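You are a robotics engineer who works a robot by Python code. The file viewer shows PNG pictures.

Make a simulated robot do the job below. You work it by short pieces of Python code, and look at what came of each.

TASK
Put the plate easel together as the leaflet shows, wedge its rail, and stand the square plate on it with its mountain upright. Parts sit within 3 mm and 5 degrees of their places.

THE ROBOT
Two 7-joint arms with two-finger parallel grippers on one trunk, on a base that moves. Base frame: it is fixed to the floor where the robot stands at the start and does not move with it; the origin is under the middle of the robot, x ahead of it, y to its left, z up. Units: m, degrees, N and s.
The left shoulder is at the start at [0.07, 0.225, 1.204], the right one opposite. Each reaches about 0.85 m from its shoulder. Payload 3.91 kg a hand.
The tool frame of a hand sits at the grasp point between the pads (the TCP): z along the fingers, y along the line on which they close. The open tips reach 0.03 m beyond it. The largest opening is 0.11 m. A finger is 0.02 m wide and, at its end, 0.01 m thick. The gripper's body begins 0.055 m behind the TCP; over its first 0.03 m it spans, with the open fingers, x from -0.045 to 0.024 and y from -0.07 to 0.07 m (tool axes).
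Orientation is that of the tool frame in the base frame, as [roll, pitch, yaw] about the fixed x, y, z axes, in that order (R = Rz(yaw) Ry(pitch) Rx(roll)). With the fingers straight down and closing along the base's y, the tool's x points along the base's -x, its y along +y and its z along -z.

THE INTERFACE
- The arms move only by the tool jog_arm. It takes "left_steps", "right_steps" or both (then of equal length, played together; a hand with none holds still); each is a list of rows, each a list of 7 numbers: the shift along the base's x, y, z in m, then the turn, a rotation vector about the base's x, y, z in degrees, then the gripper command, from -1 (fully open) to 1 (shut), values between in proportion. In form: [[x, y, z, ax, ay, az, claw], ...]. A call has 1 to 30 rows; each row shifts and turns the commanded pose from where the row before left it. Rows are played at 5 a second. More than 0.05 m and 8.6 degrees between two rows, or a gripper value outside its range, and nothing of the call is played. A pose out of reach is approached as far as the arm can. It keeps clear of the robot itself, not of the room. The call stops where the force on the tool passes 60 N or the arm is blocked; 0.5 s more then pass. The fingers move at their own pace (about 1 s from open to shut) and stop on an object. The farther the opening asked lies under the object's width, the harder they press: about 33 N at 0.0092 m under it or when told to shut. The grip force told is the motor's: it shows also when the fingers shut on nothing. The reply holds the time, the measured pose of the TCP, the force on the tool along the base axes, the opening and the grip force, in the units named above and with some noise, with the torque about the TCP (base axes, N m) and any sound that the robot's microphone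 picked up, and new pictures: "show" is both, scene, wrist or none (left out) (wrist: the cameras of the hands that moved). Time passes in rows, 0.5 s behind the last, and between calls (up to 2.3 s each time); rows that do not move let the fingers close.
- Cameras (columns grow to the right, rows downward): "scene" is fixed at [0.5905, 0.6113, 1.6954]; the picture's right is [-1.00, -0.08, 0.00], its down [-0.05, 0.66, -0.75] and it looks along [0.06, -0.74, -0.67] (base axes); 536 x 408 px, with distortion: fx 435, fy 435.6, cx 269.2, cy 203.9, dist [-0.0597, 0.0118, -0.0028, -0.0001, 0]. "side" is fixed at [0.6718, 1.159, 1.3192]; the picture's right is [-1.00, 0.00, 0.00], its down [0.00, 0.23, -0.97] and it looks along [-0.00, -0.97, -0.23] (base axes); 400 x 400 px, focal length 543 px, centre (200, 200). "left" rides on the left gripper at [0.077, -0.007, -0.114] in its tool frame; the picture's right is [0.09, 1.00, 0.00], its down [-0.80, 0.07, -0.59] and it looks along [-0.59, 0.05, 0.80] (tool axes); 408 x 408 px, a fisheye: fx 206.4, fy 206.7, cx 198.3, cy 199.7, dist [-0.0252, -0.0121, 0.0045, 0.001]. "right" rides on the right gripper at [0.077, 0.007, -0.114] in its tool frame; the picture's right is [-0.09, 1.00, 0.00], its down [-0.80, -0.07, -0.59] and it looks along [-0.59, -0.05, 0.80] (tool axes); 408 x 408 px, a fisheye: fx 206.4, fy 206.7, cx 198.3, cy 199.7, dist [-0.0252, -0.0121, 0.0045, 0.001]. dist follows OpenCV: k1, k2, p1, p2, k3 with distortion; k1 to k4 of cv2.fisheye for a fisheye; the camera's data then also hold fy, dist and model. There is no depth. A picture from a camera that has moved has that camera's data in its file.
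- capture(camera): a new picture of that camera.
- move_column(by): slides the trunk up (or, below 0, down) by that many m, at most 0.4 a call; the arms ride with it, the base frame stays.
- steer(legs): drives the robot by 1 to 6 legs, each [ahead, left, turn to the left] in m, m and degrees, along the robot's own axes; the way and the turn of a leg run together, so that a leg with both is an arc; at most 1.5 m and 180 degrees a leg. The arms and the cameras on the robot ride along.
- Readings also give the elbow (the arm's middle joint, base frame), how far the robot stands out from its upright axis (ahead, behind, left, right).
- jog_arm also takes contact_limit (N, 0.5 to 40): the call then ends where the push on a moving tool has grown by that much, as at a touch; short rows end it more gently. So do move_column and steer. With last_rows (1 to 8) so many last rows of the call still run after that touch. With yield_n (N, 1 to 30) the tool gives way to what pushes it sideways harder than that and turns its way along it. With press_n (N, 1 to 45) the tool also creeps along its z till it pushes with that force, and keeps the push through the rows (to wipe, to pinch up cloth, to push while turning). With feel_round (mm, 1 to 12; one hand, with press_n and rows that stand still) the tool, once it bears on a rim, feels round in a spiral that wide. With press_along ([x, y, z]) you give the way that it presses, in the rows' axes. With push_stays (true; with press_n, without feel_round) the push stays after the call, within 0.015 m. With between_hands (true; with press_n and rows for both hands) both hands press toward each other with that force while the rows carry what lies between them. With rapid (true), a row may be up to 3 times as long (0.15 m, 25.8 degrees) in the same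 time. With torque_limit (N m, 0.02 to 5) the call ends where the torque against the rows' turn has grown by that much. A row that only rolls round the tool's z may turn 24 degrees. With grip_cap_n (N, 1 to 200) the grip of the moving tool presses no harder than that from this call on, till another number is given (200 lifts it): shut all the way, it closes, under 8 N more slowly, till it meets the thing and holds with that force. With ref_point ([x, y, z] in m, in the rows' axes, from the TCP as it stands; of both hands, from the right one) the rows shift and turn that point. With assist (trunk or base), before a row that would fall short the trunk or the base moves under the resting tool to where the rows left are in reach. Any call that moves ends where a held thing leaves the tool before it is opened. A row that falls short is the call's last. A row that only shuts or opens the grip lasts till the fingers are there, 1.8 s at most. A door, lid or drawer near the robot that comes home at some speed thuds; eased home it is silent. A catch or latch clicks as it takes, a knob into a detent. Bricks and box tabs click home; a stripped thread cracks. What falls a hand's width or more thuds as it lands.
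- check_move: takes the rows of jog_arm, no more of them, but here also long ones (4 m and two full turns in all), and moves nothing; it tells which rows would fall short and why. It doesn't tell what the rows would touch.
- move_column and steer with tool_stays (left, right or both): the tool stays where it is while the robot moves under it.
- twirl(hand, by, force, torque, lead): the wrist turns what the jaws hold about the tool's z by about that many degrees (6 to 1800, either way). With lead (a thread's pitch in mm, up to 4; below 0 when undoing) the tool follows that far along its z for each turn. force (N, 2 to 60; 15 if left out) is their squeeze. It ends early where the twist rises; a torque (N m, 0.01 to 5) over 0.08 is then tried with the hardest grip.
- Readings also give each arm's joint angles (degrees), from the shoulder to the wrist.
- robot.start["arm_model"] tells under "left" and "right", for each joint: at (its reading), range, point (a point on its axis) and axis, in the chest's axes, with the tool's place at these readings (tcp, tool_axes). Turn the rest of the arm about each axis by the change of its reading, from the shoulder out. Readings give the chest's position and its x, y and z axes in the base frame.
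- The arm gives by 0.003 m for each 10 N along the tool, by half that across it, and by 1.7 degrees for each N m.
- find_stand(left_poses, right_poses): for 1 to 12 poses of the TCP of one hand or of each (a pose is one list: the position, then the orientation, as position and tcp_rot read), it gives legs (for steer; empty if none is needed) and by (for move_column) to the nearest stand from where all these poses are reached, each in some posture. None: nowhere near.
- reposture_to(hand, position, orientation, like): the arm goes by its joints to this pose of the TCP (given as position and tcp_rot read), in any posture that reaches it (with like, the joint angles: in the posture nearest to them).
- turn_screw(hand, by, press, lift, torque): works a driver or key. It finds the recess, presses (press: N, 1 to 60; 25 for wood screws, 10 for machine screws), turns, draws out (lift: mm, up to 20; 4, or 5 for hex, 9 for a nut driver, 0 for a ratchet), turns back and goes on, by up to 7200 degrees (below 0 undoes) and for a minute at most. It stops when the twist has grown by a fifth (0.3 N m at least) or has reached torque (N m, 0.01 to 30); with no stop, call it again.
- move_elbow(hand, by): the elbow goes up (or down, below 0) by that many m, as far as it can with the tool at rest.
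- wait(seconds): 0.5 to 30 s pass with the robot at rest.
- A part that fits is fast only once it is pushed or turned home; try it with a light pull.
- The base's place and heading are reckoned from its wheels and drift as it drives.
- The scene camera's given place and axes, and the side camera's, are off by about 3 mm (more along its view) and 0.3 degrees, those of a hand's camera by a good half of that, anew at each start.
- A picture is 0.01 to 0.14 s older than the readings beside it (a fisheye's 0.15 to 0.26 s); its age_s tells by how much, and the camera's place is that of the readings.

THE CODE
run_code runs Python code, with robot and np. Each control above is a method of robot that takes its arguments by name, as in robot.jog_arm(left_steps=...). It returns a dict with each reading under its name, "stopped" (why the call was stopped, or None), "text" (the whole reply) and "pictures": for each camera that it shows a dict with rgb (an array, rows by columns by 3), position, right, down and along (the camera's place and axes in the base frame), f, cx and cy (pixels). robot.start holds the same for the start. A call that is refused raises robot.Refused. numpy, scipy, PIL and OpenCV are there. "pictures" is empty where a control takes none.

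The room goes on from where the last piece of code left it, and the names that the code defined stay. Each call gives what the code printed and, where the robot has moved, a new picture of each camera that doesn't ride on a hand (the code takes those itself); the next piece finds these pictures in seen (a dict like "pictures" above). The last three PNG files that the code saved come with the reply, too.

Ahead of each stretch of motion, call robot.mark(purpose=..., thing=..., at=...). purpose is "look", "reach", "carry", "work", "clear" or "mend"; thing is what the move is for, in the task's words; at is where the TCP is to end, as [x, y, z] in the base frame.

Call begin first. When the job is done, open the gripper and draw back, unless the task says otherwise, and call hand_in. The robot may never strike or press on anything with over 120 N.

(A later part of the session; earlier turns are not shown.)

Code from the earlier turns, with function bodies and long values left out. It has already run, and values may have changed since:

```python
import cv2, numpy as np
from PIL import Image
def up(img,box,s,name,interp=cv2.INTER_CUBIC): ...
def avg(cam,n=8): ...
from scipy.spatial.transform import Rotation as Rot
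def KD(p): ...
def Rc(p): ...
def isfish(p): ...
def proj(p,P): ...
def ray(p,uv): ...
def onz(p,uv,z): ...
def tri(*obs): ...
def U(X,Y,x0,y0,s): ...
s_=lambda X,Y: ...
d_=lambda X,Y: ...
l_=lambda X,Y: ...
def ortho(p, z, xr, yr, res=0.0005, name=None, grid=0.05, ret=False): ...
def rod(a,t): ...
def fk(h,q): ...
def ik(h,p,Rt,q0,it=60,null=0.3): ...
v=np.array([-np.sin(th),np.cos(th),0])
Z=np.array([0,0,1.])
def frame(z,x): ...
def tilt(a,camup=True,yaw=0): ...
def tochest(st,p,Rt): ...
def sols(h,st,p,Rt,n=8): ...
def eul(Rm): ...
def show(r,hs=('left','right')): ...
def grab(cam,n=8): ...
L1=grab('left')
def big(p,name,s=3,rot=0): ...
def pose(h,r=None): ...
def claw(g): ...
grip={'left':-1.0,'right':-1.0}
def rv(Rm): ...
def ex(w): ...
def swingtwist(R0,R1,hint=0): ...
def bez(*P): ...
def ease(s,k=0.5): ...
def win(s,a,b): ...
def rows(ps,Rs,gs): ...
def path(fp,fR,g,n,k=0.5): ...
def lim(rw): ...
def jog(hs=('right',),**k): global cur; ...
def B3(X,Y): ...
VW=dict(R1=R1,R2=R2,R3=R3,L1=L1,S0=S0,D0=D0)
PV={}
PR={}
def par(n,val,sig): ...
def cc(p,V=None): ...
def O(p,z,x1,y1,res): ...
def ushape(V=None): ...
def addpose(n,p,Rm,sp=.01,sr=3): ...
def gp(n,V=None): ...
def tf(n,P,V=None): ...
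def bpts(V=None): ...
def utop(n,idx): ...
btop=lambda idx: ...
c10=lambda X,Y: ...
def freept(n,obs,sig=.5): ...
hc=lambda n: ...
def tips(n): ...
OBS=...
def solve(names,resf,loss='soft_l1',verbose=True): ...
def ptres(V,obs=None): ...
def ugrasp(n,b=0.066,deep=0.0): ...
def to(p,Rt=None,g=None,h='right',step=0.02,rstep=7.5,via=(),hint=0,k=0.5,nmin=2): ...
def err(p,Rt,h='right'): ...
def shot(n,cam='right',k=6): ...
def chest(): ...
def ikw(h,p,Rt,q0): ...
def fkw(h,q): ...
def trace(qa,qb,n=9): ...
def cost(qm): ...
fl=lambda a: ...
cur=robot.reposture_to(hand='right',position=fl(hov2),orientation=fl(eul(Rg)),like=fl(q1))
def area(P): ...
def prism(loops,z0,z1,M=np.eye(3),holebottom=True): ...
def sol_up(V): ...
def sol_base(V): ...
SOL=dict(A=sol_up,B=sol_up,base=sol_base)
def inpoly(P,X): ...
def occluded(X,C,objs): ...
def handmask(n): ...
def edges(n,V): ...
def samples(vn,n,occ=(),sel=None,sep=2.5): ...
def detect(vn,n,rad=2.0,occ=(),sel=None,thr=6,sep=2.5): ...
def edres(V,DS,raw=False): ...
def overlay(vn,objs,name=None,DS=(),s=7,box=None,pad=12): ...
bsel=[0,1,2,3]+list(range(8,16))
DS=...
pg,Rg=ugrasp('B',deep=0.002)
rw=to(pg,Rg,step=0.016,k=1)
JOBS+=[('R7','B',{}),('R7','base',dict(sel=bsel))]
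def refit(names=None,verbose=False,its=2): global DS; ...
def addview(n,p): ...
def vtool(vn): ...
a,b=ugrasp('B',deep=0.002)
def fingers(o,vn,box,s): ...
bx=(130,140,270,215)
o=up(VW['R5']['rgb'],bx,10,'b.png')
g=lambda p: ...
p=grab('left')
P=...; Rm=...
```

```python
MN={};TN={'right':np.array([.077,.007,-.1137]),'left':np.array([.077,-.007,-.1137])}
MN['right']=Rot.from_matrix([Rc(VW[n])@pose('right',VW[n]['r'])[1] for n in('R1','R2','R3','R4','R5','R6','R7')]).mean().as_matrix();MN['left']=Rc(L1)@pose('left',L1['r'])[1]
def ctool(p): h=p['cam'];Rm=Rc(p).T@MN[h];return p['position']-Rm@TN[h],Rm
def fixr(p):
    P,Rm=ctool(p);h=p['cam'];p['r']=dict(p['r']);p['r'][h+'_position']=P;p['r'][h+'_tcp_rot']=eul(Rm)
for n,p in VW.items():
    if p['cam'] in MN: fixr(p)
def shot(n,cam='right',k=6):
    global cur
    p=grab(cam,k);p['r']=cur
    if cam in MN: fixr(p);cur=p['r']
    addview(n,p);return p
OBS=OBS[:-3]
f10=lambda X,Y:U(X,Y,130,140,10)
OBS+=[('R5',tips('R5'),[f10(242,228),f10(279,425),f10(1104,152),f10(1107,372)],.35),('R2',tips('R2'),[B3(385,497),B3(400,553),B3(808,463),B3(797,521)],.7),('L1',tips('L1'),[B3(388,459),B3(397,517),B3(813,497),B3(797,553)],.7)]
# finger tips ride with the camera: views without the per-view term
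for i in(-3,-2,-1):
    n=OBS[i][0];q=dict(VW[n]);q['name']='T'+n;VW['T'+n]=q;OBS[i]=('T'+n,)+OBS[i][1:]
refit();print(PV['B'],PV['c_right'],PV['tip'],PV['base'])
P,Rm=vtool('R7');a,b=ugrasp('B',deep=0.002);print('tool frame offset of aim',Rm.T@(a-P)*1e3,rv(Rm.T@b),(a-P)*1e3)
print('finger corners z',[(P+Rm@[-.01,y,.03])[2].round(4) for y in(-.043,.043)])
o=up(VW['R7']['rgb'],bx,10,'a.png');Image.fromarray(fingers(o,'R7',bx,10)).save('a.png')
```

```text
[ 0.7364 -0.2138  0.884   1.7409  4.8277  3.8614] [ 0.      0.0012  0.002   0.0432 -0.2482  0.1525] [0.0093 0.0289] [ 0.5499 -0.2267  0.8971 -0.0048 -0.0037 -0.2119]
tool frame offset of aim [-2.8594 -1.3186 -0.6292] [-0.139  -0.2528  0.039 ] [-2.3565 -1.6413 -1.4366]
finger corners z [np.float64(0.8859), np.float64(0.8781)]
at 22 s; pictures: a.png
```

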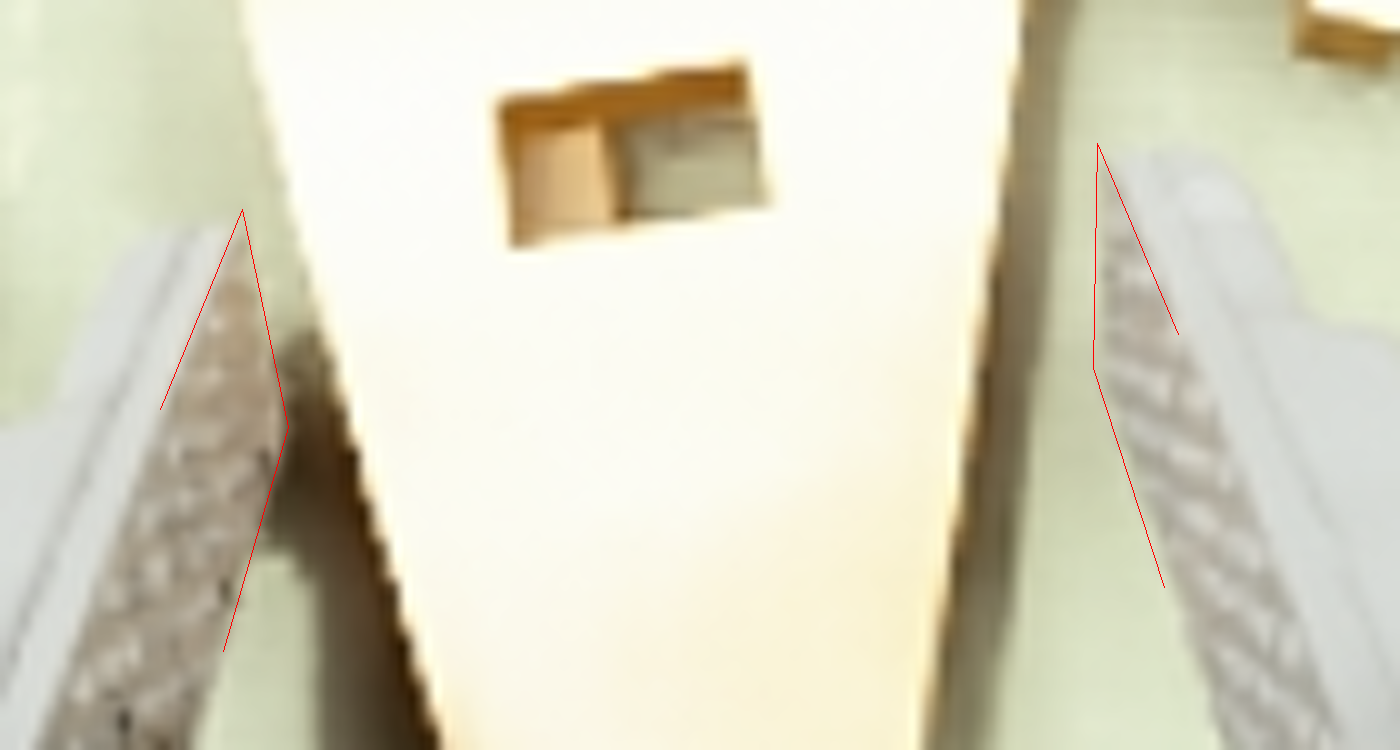

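```python
d=Rm@[0,-0.0013,0]+[0,0,-0.0018]
jog(right_steps=[fl(d)+[0,0,0,claw(0.056)],[0]*6+[1]],grip_cap_n=25)
shot('R8')
SOL['H']=sol_up
def fitobj(n,views,rads=(4,2.5,1.5),extra=(),names=None,verbose=False,**k):
    global DH
    for rad in rads:
        DH=[detect(w,n,rad=rad,**k) for w in views]+[detect(a,b,rad=min(rad,2.5),**kk) for a,b,kk in extra]
        solve(names or [n],lambda V:edres(V,DH),verbose=verbose and rad==rads[-1])
    print([(d['v'],d['n'],len(e),e.std().round(2)) for d,e in zip(DH,edres(PV,DH,True))])
def rel(n,P,Rm): a,b=gp(n);return Rm.T@(a-P),Rm.T@b
addpose('H',*gp('B'),.005,4);fitobj('H',['R8'],extra=[('R8','base',dict(sel=bsel))],names=['H','v_R8'],verbose=True)
a,b=rel('H',*gp('B'));print('moved',a*1e3,rv(b))
overlay('R8',['H','base'],'a.png',DH);
```

```text
t 24.4 stopped None
right [0.6849, -0.2811, 0.9078] [-172.4, -44.2, 59.6] F [-0.5, -0.3, -0.7] T [-0.03, -0.06, -0.02] gap 0.0157 24.5 q [70.5, 42.6, -88.4, 80.0, -39.0, 14.0, -116.3]
["right joints allow a turn about the tool's z of: [320.0, -90.0]"]
H [ 0.7333 -0.2116  0.8861  3.6941  1.5926  3.9359] +- [0.0009 0.0009 0.0015 2.6548 1.9308 1.3631]
v_R8 [-0.0002 -0.0003 -0.0005 -0.0473  0.092  -0.039 ] +- [0.0003 0.0004 0.0005 0.0986 0.0856 0.0976]
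[('R8', 'H', 12, np.float64(0.27)), ('R8', 'base', 222, np.float64(0.39))]
moved [ 3.9052 -1.0794  1.8095] [-2.5711 -2.7389  4.1908]
a.png (11, 69, 283, 240) 5
at 24 s; pictures: scene, side, a.png
```

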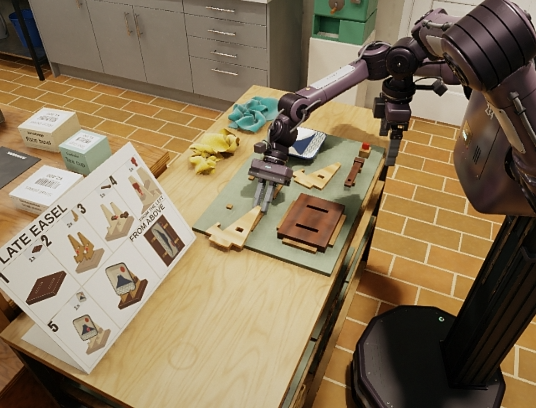

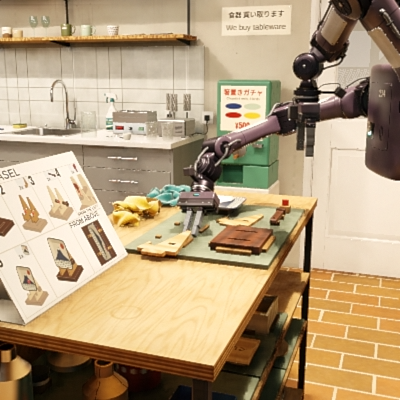

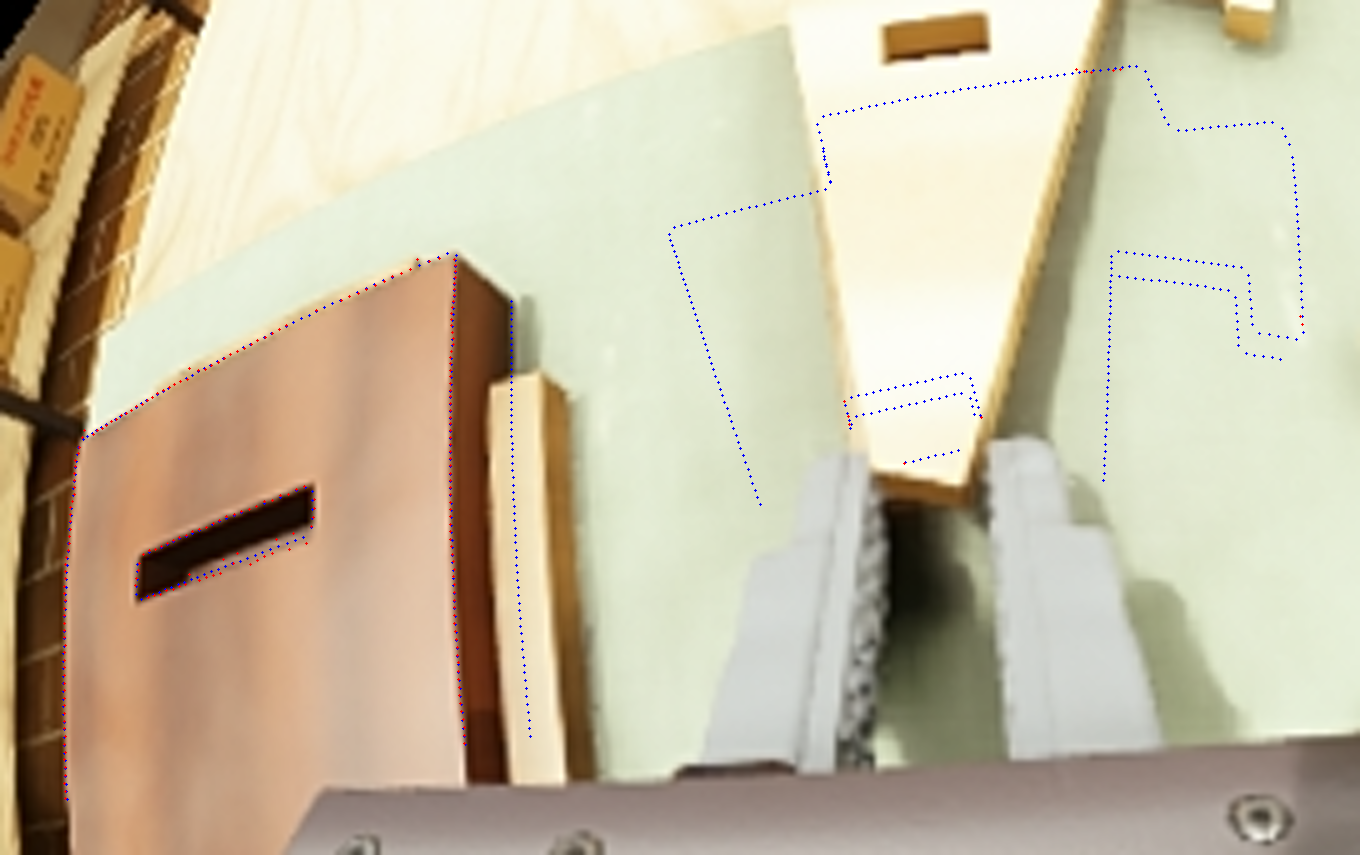

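```python
shot('R9');big(VW['R9'],'a.png');shot('S1','scene');shot('D1','side');shot('L2','left')
a=up(VW['S1']['rgb'],(185,170,305,260),11,'b.png',cv2.INTER_LANCZOS4);b=up(VW['D1']['rgb'],(115,205,235,275),11,'b.png',cv2.INTER_LANCZOS4)
Image.fromarray(np.vstack([a,b])).save('b.png')
up(VW['R9']['rgb'],(150,125,240,205),14,'c.png',cv2.INTER_LANCZOS4);
```

```text
at 24 s; pictures: a.png, b.png, c.png
```

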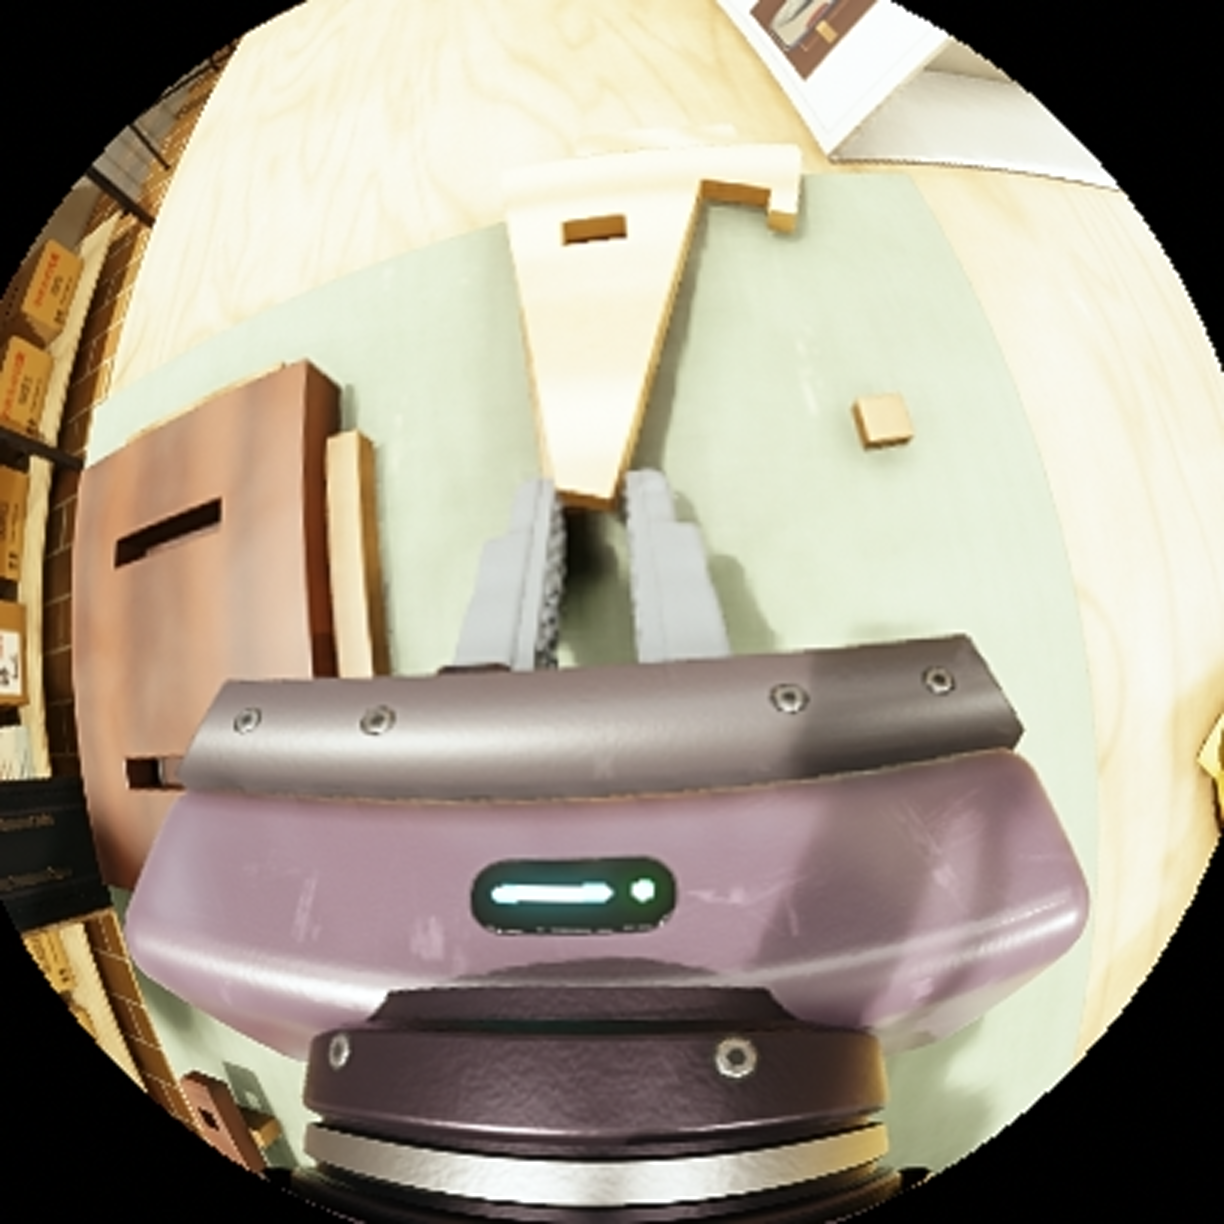

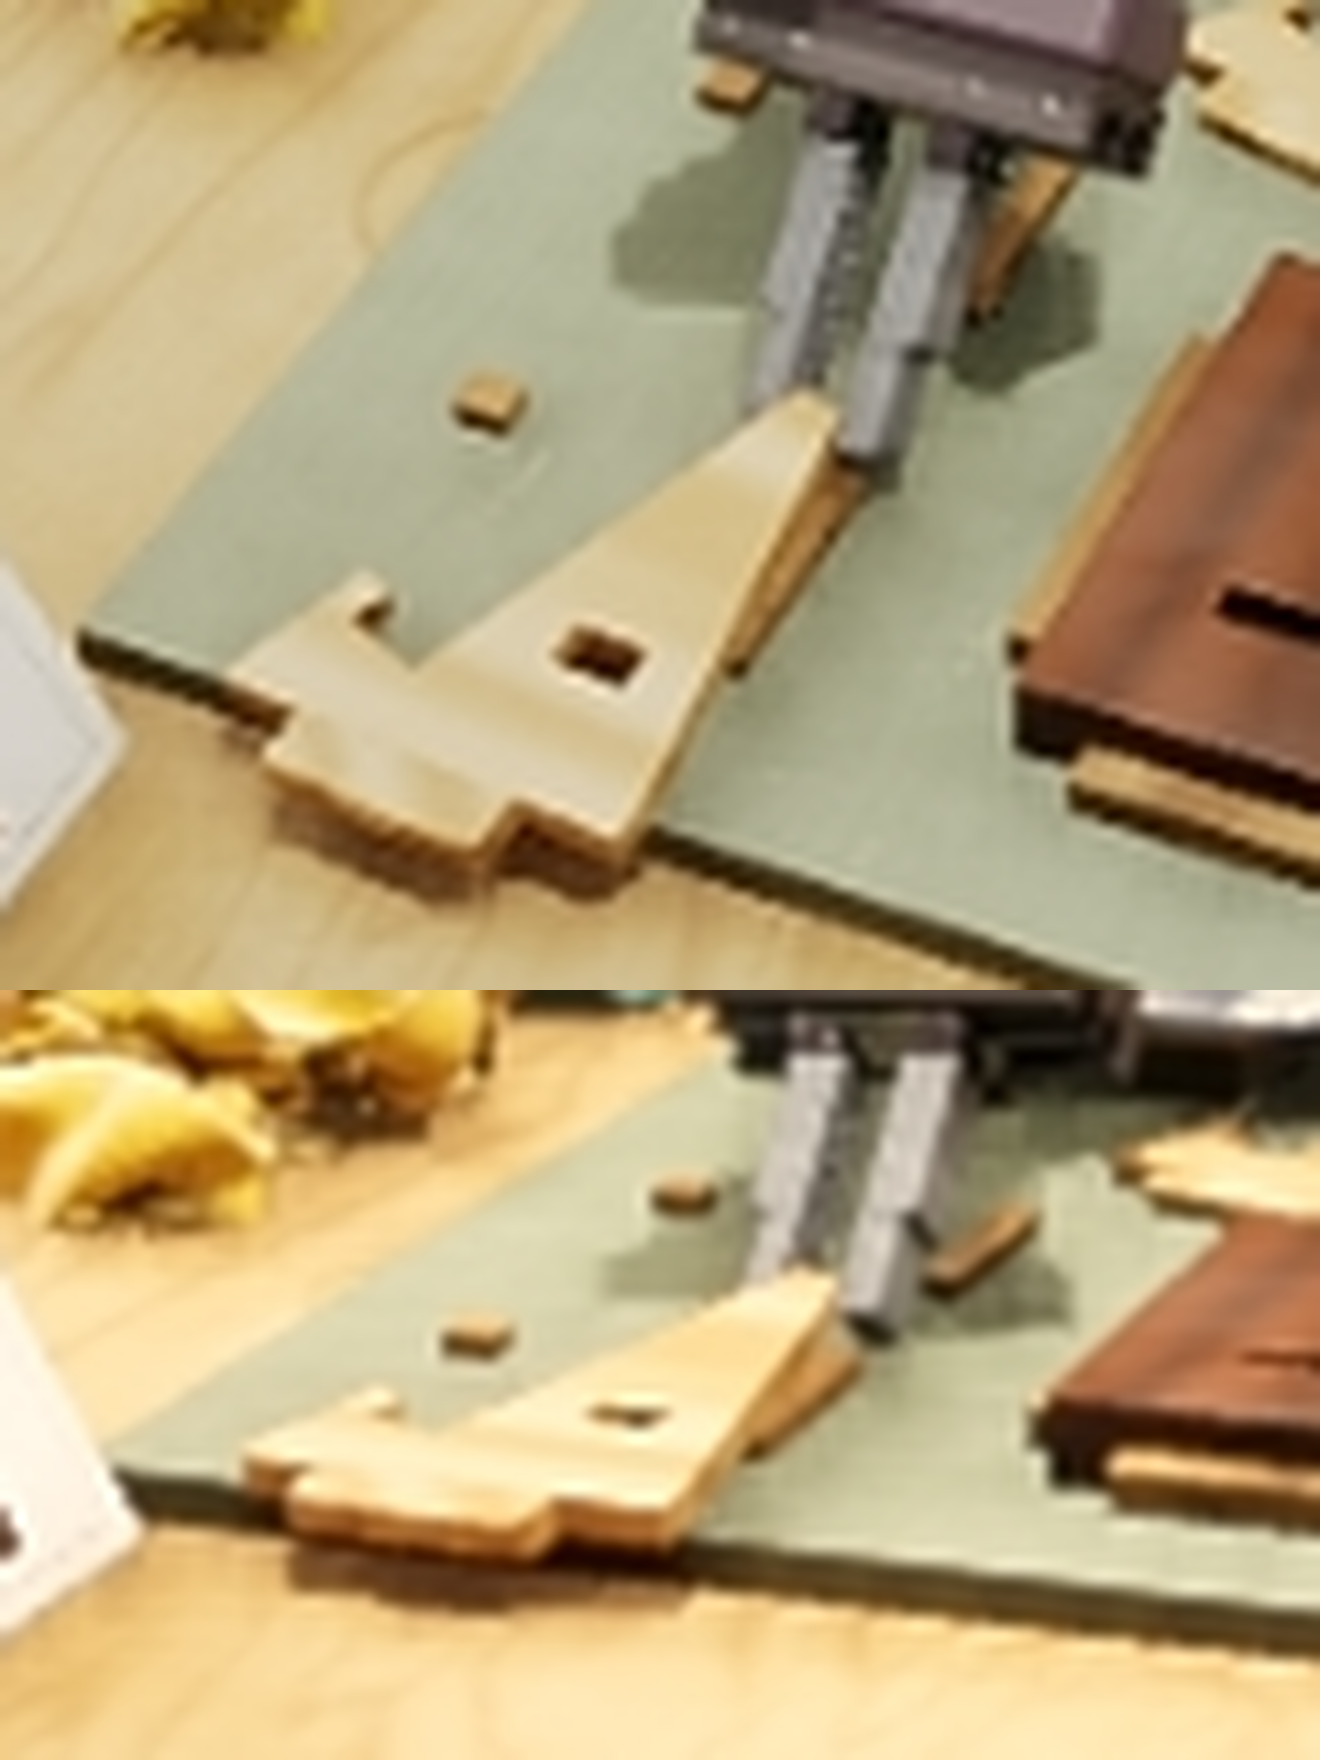

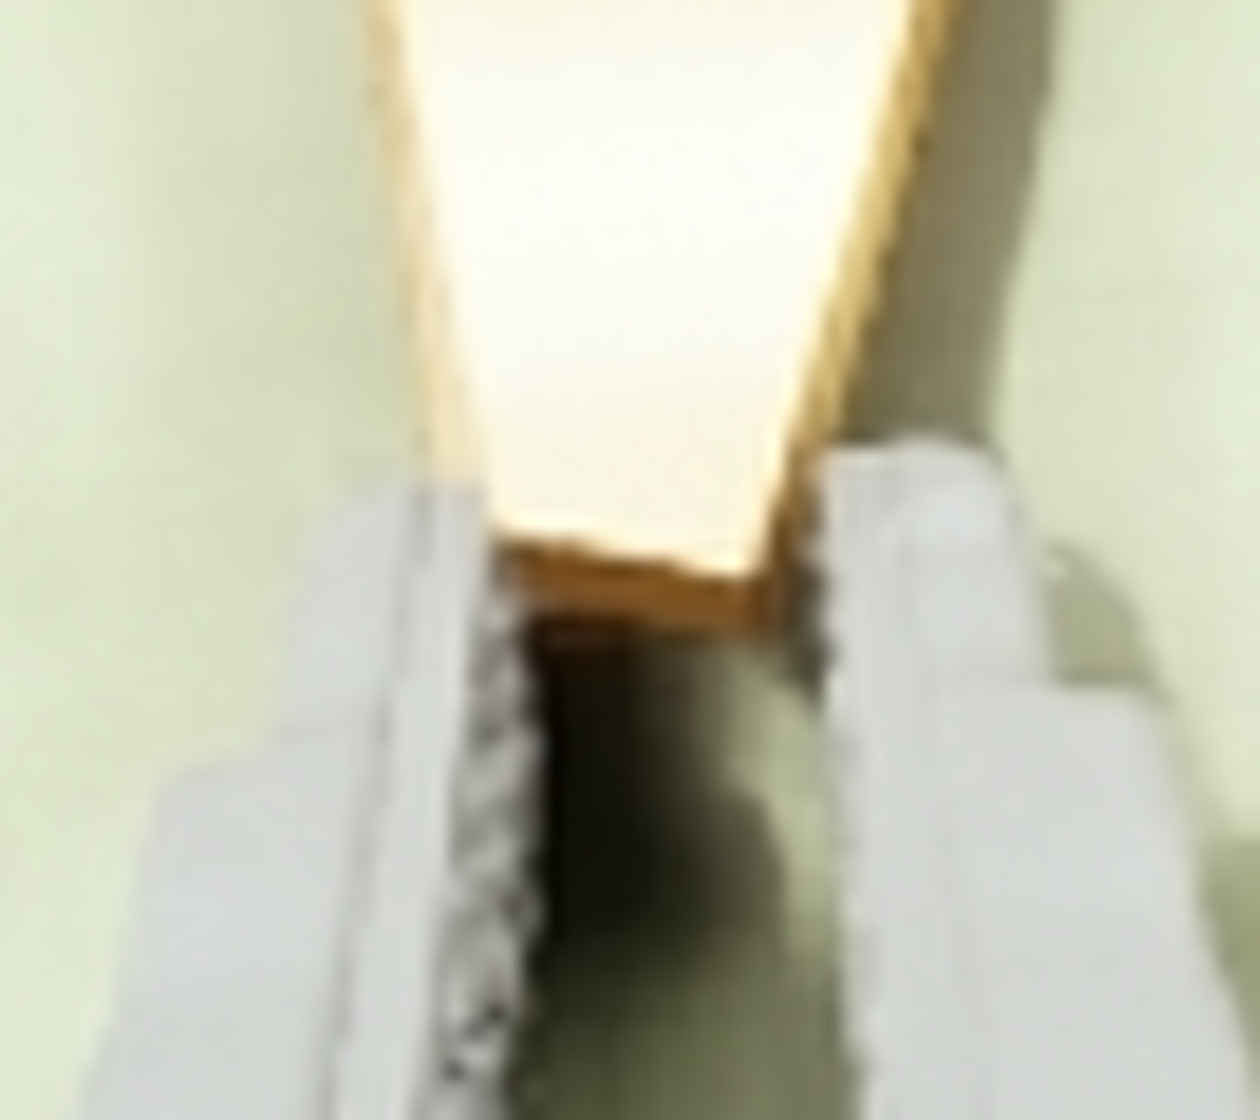

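```python
addpose('B2',gp('B')[0]+0.075*v,gp('B')[1],.03,10);SOL['B2']=sol_up
o=[('R9',utop('B2',[13,14,15,16,10,9,8,7,11,12,5]),[B3(*c) for c in[(563,222),(626,213),(628,235),(563,246),(701,179),(771,191),(771,209),(797,213),(611,498),(554,489),(799,145)]],.5)]
solve(['B2'],lambda V:ptres(V,o))
fitobj('B2',['R9','S1'],rads=(2,1.5),extra=[('R9','base',dict(sel=bsel))],names=['B2','v_R9'],verbose=True)
print(gp('B2')[1]);print(utop('B2',[0,2,3,5,11,12])(PV))
def tabG(al,bc,deep):
    s,c=np.sin(np.radians(al)),np.cos(np.radians(al));d=np.array([0,1.,0]);G=frame(-s*d-c*Z,-c*d+s*Z)
    return np.array([0,bc,0.0045-deep])-G@[-0.01,0,0.03],G
def comp(A,B): return A[0]+A[1]@B[0],A[1]@B[1]
def inv(A): return -A[1].T@A[0],A[1].T
for al in(20,30,35,40,45):
    p_,R_=comp(gp('B2'),tabG(al,-.010,.012));print(al,p_,ikw('right',p_,R_,cur['right_joint angles'])[:2],robot.check_move(right_steps=to(p_,R_,step=.05))['text'])
def slotpose(side,h=0):
    return comp(gp('base'),(np.array([0,side*PV['bd'][5],h]),np.c_[[-1,0,0],[0,0,1],[0,1,0]].astype(float)))
print(np.linalg.det(slotpose(1)[1]),np.linalg.det(gp('B')[1]),gp('B')[1])
```

```text
B2 [ 0.7807 -0.1489  0.878  -7.2404 -1.7312 -5.013 ] +- [0.0006 0.0007 0.0006 0.8154 0.5343 0.3111]
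B2 [ 0.7796 -0.148   0.8786 -6.8546 -1.2191 -4.4077] +- [0.0002 0.0003 0.0003 0.2168 0.2117 0.1515]
v_R9 [-0.0003 -0.0004 -0.0002 -0.0412  0.1238 -0.0221] +- [0.0003 0.0003 0.0003 0.0959 0.0731 0.0934]
[('R9', 'B2', 177, np.float64(0.24)), ('S1', 'B2', 45, np.float64(0.14)), ('R9', 'base', 224, np.float64(0.39))]
[[-0.9091 -0.4113  0.0661]
 [ 0.4159 -0.9054  0.0859]
 [ 0.0245  0.1056  0.9941]]
[[ 0.7261 -0.123   0.8845]
 [ 0.759  -0.1205  0.8821]
 [ 0.8141 -0.1457  0.8806]
 [ 0.8271 -0.1692  0.8817]
 [ 0.6984 -0.265   0.8986]
 [ 0.6871 -0.2548  0.8985]]
20 [ 0.785  -0.1377  0.9016] (array([  80.5175,  -17.8756, -145.    ,   11.3909,   -7.9278,   63.2551,  -56.5689]), np.float64(0.1150470400132665)) right hand would fall short: row 5, 6 (row 5: the arm would meet the other arm; short by 0.019 m and 3.0 degrees; the last pose is in reach with the trunk moved by -0.25 m; with assist the robot looks for a place from which the rows are in reach)
30 [ 0.7827 -0.1427  0.9016] (array([  83.6518,  -13.5143, -140.0002,   19.0834,  -29.1427,   46.4492,  -85.32  ]), np.float64(2.924752412412968e-09)) right hand would fall short: row 4 (row 4: the arm would meet the other arm; short by 0.017 m and 2.0 degrees; the last pose is in reach with the trunk moved by -0.05 m; with assist the robot looks for a place from which the rows are in reach)
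35 [ 0.7816 -0.1452  0.9012] (array([  82.9655,   -7.811 , -121.7903,   23.7446,  -38.42  ,   35.6866, -100.9192]), np.float64(1.2550350784272445e-11)) every row is in reach
40 [ 0.7804 -0.1476  0.9006] (array([  80.7032,   -1.371 , -107.8106,   29.7618,  -41.3556,   26.7197, -110.4343]), np.float64(2.7671465442727816e-14)) every row is in reach
45 [ 0.7793 -0.15    0.8997] (array([  78.2811,    4.4018, -101.0984,   36.3492,  -38.8993,   22.4564, -113.6024]), np.float64(3.9912896584785156e-16)) every row is in reach
1.0000000000000002 1.0000000000000002 [[-0.9369 -0.339   0.0851]
 [ 0.3379 -0.9408 -0.0275]
 [ 0.0894  0.003   0.996 ]]
at 24 s; pictures: scene, side
```

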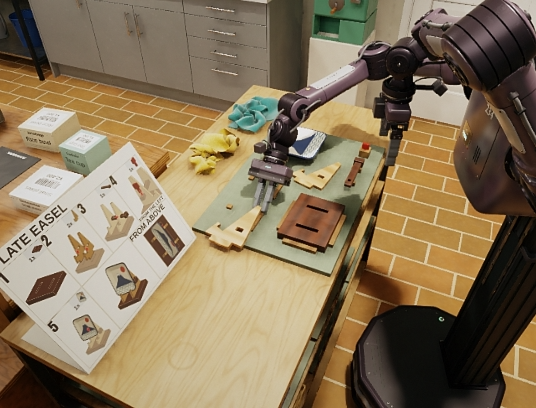

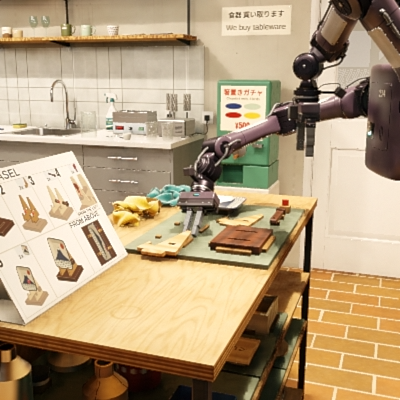

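```python
def slotpose(side,h=0):
    return comp(gp('base'),(np.array([0,side*PV['bd'][5],h]),np.c_[[1,0,0],[0,0,1],[0,-1,0]].astype(float)))
FG=(np.array([.028,.125,0]),frame([0,-1,0],[1,0,0]))
def seg(A,B,n,g,hint=0,via=()): return path(bez(A[0],*via,B[0]),swingtwist(A[1],B[1],hint),g,n,0)
TG=tabG(38,-.010,.012)
Rp=comp(gp('B2'),TG);HO=slotpose(1,0.04);Rh=comp(HO,TG);Lh=comp(HO,FG);Lw=(Lh[0]+[-.04,.11,.09],Lh[1]);La=(Lh[0]+[0,0,.06],Lh[1]);Ld=comp(slotpose(1),FG);Rb=(Rh[0]-.06*Rh[1][:,2],Rh[1])
for nm,X in dict(Lw=Lw,La=La,Lh=Lh,Ld=Ld,Ld2=comp(slotpose(-1),FG)).items(): print(nm,X[0],ikw('left',*X,[130,10,-100,100,-60,20,0])[:2])
print(Rh[0],ikw('right',*Rh,[60,50,-70,110,-50,0,70])[:2])
for hint in(-170,170):
    Lr=seg(pose('left'),Lw,6,.3,hint)+seg(Lw,Lw,8,.3)+seg(Lw,La,3,.3)+seg(La,Lh,4,.3)+seg(Lh,Lh,3,1)+seg(Lh,Ld,2,1)
    Rr=seg(pose('right'),Rp,6,-.5)+seg(Rp,Rh,8,1,180,[[.72,-.2,1.03]])+seg(Rh,Rh,7,1)+seg(Rh,Rb,3,-.5)+seg(Rb,Rb,2,-.5)
    print(hint,swingtwist(pose('left')[1],Lw[1],hint)(.5)[:,0],robot.check_move(left_steps=Lr,right_steps=Rr)['text'])
```

```text
Lw [ 0.5496 -0.0883  1.1521] (array([ 136.8589,   22.7907, -119.6649,  102.364 ,  -72.2797,   39.4843,  -35.1619]), np.float64(1.440454437968026e-16))
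La [ 0.5896 -0.1983  1.1221] (array([ 128.2709,    1.8589, -119.0393,   81.8914,  -68.6377,   41.5176,  -31.5938]), np.float64(4.785363411164308e-17))
Lh [ 0.5896 -0.1983  1.0621] (array([ 119.6603,    3.0713, -117.5449,   83.0926,  -68.0254,   32.3172,  -30.5   ]), np.float64(2.0826255431165286e-16))
Ld [ 0.5896 -0.1983  1.0221] (array([ 113.6141,    3.4182, -116.8083,   82.5618,  -67.894 ,   26.4677,  -30.8431]), np.float64(1.7016251397064792e-16))
Ld2 [ 0.5628 -0.2739  1.0221] (array([ 113.4684,   -8.3161, -115.0489,   76.4375,  -67.427 ,   29.0069,  -24.1724]), np.float64(1.326649859271911e-16))
[ 0.5558 -0.21    0.9377] (array([ 44.2574,  50.9827, -64.5029, 110.8984, -39.015 ,  -5.6727,  56.4666]), np.float64(2.4234582398718335e-16))
-170 [-0.1701 -0.9854 -0.0015] every row is in reach
170 [0.1701 0.9854 0.0015] left hand would fall short: row 2, 3, 4, 5, 6, 7, 8, 9, 10, 11, 12, 13, 14, 15, 16, 17, 18, 19, 20, 21, 22, 23, 24, 25, 26 (row 2: joint 1, 7 at its end (1 is at the shoulder); short by 0.037 m and 33.0 degrees; another posture of the arm reaches the last pose; with assist the robot looks for a place from which the rows are in reach)
at 24 s; pictures: scene, side
```

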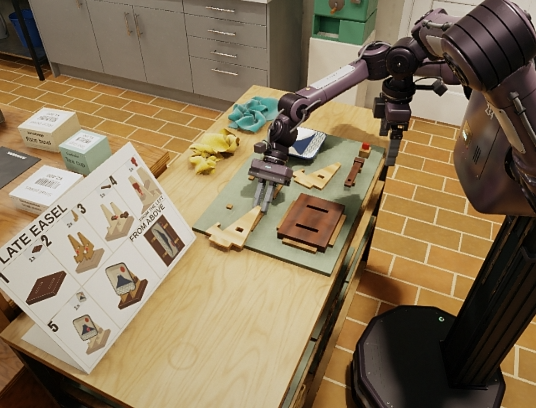

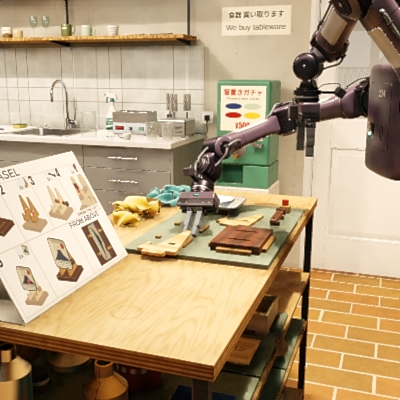

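```python
def pad(a,b,ga=None,gb=None):
    a=list(a);b=list(b)
    while len(a)<len(b): a.append([0]*6+[a[-1][6] if a else ga])
    while len(b)<len(a): b.append([0]*6+[b[-1][6] if b else gb])
    return a,b
def still(h,n,g=None): return [[0]*6+[grip[h] if g is None else g] for i in range(n)]
P,Rm=pose('right');hv=Rp[0]+[-.003,-.006,.028]
Rr=still('right',3,claw(.04))+to(hv,Rp[1],lambda s:claw(.04+.038*win(s,0,.6)),via=[P+[0.005,0.01,.05],hv+[-.01,-.02,.02]],step=.03)
pl,Rl=pose('left');fRl=swingtwist(Rl,Lw[1],-170)
Lr=path(bez(pl,[.45,-.10,1.152]),lambda s:fRl(s*.5),lambda s:claw(.11-.04*s),len(Rr),.3)
print(lim(Rr),lim(Lr),robot.check_move(left_steps=Lr,right_steps=Rr)['text'])
robot.mark(purpose='mend',thing='the left upright, by its tab',at=fl(Rp[0]))
jog(('left','right'),left_steps=Lr,right_steps=Rr);err(hv,Rp[1])
shot('R10');big(VW['R10'],'a.png');shot('L3','left');big(VW['L3'],'b.png')
```

```text
(12, np.float64(0.029), np.float64(1.84)) (12, np.float64(0.0146), np.float64(7.67)) every row is in reach
t 28.0 stopped None
left [0.4494, -0.0982, 1.1513] [179.9, 0.1, -99.8] F [-0.3, -0.1, -0.1] T [0.04, 0.0, 0.03] gap 0.0698 0.0 q [141.2, 30.2, -110.2, 124.0, -71.1, 40.0, -97.2]
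right [0.7779, -0.1549, 0.9295] [-178.8, -32.0, 64.8] F [-1.0, 0.4, -0.5] T [0.0, -0.01, -0.01] gap 0.0775 0.1 q [82.6, 1.6, -98.4, 34.2, -51.0, 19.7, -116.2]
["left joints allow a turn about the tool's z of: [80.0, -270.0]", "right joints allow a turn about the tool's z of: [360.0, -100.0]"]
err mm [ 0.  -2.3  0.6] deg [-0.1  -0.38  0.02]
at 28 s; pictures: scene, side, a.png, b.png
```

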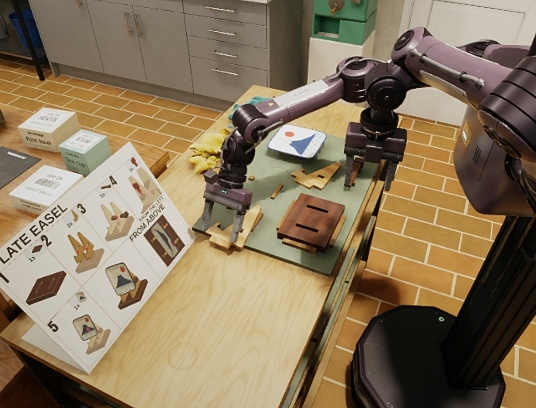

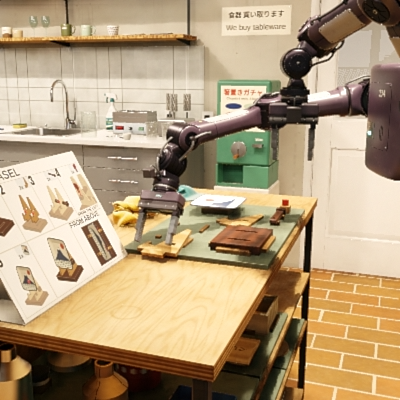

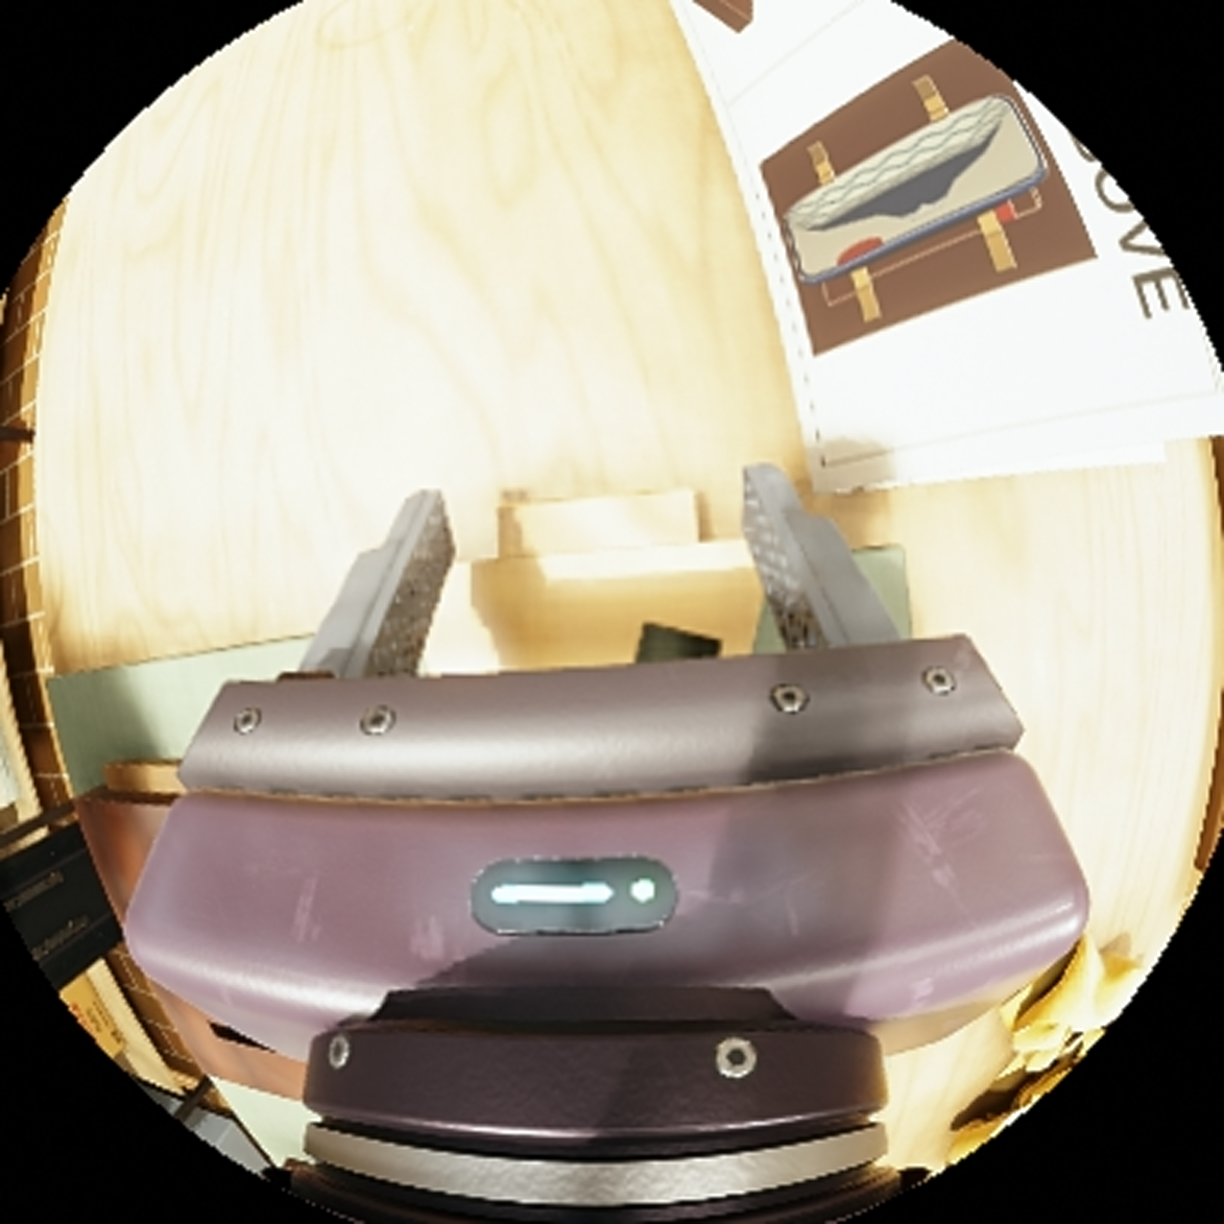

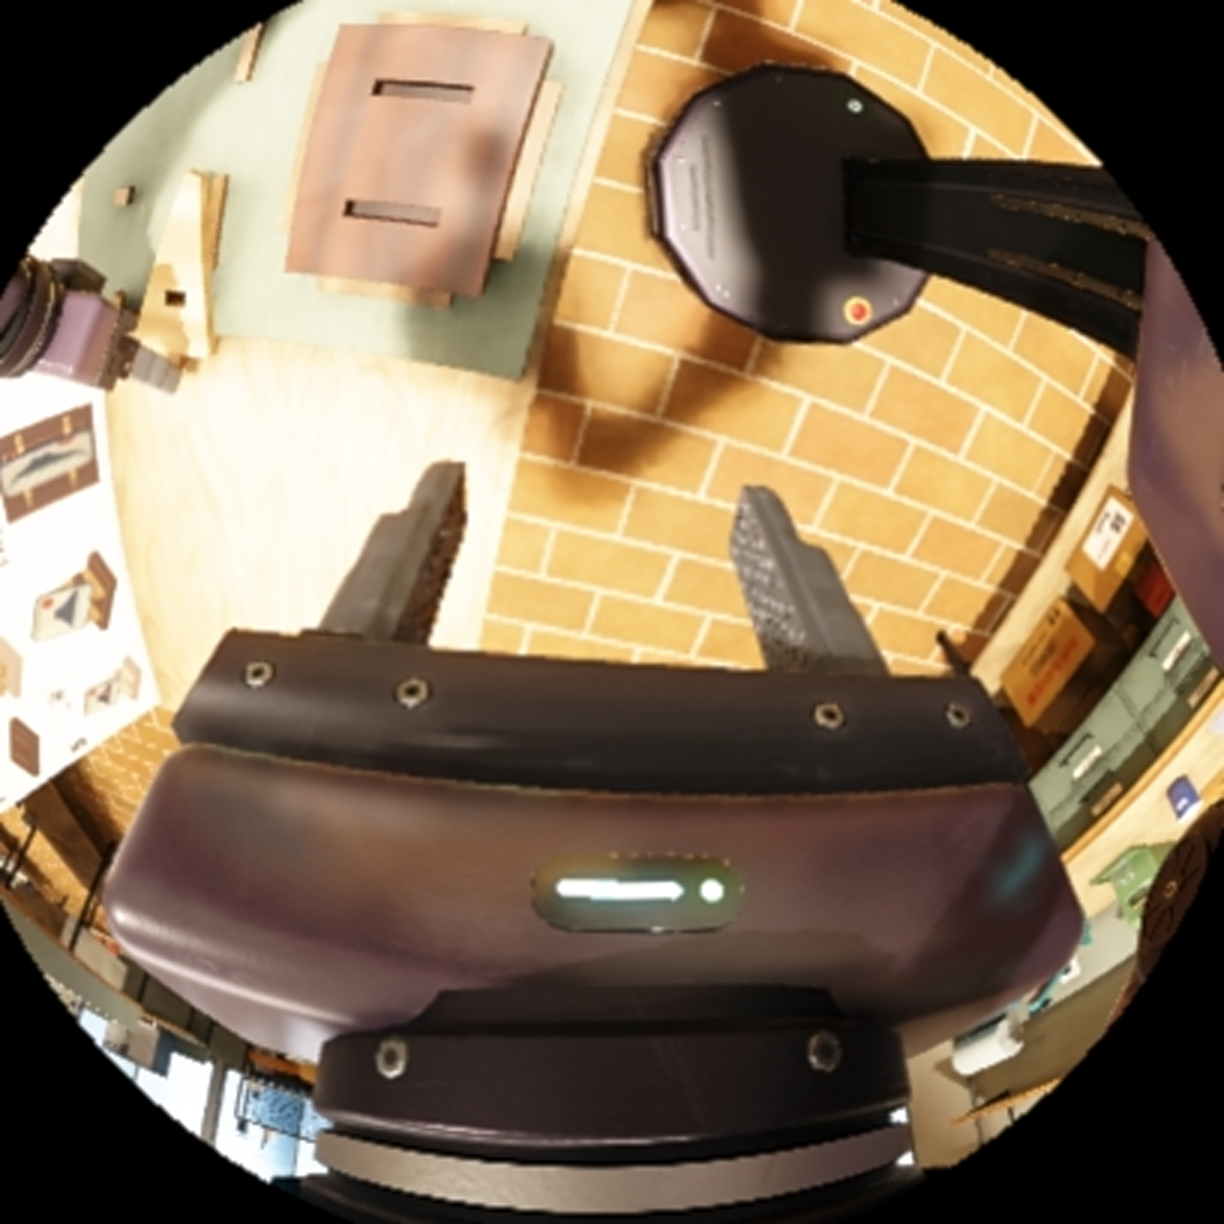

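```python
shot('S2','scene')
JOBS+=[('L3','base',dict(sel=bsel,rad=3)),('R9','base',dict(sel=bsel)),('R9','B2',{}),('S1','B2',{})]
refit();print(PV['c_left'],PV['v_L3'],PV['uth'],PV['bd'])
a,b=gp('B2');addpose('B3',a,b@ex([-3,0,0]),.004,3);SOL['B3']=sol_up
o=[('R10',utop('B3',[2,3,4,1,10,9]),[B3(*c) for c in[(498,505),(694,490),(697,543),(501,559),(645,621),(724,640)]],.5)]
solve(['B3'],lambda V:ptres(V,o))
fitobj('B3',['R10','L3','S2'],rads=(2.5,2,1.5),names=['B3','v_R10'],verbose=True)
print(gp('B3')[1]);print(utop('B3',[0,2,3,5,11,12])(PV))
overlay('R10',['B3'],'a.png',DH,s=9);a=overlay('L3',['B3','base'],'b.png',DH+DS);overlay('S2',['B3'],'c.png',DH,s=10);
```

```text
[-0.0018  0.0022  0.0024  0.1242 -0.2118  0.2363] [-0.0005 -0.     -0.0001 -0.0147  0.0964  0.0927] [0.009] [0.0649 0.0848 0.022  0.0303 0.0053 0.04   0.0001]
B3 [ 0.7788 -0.1499  0.8749 -1.9235  0.3832  0.6507] +- [0.0002 0.0002 0.0012 2.5144 2.235  0.3549]
B3 [ 0.7789 -0.1494  0.8768 -1.8385  3.7132  0.6589] +- [0.0004 0.0004 0.0005 0.5889 0.5668 0.1915]
v_R10 [ 0.0001 -0.0003 -0.0008 -0.0464 -0.0112  0.0045] +- [0.0005 0.0004 0.0005 0.1048 0.1073 0.1168]
[('R10', 'B3', 78, np.float64(0.36)), ('L3', 'B3', 57, np.float64(0.59)), ('S2', 'B3', 22, np.float64(0.51))]
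[[-0.9111 -0.398   0.1071]
 [ 0.4063 -0.911   0.0705]
 [ 0.0695  0.1077  0.9917]]
[[ 0.7254 -0.125   0.8854]
 [ 0.7582 -0.1221  0.8817]
 [ 0.8134 -0.1467  0.8774]
 [ 0.8267 -0.1702  0.8777]
 [ 0.6998 -0.2675  0.8983]
 [ 0.6882 -0.2574  0.8988]]
a.png (144, 151, 263, 222) 9
b.png (39, 0, 196, 130) 7
c.png (195, 193, 272, 260) 10
at 28 s; pictures: a.png, b.png, c.png
```

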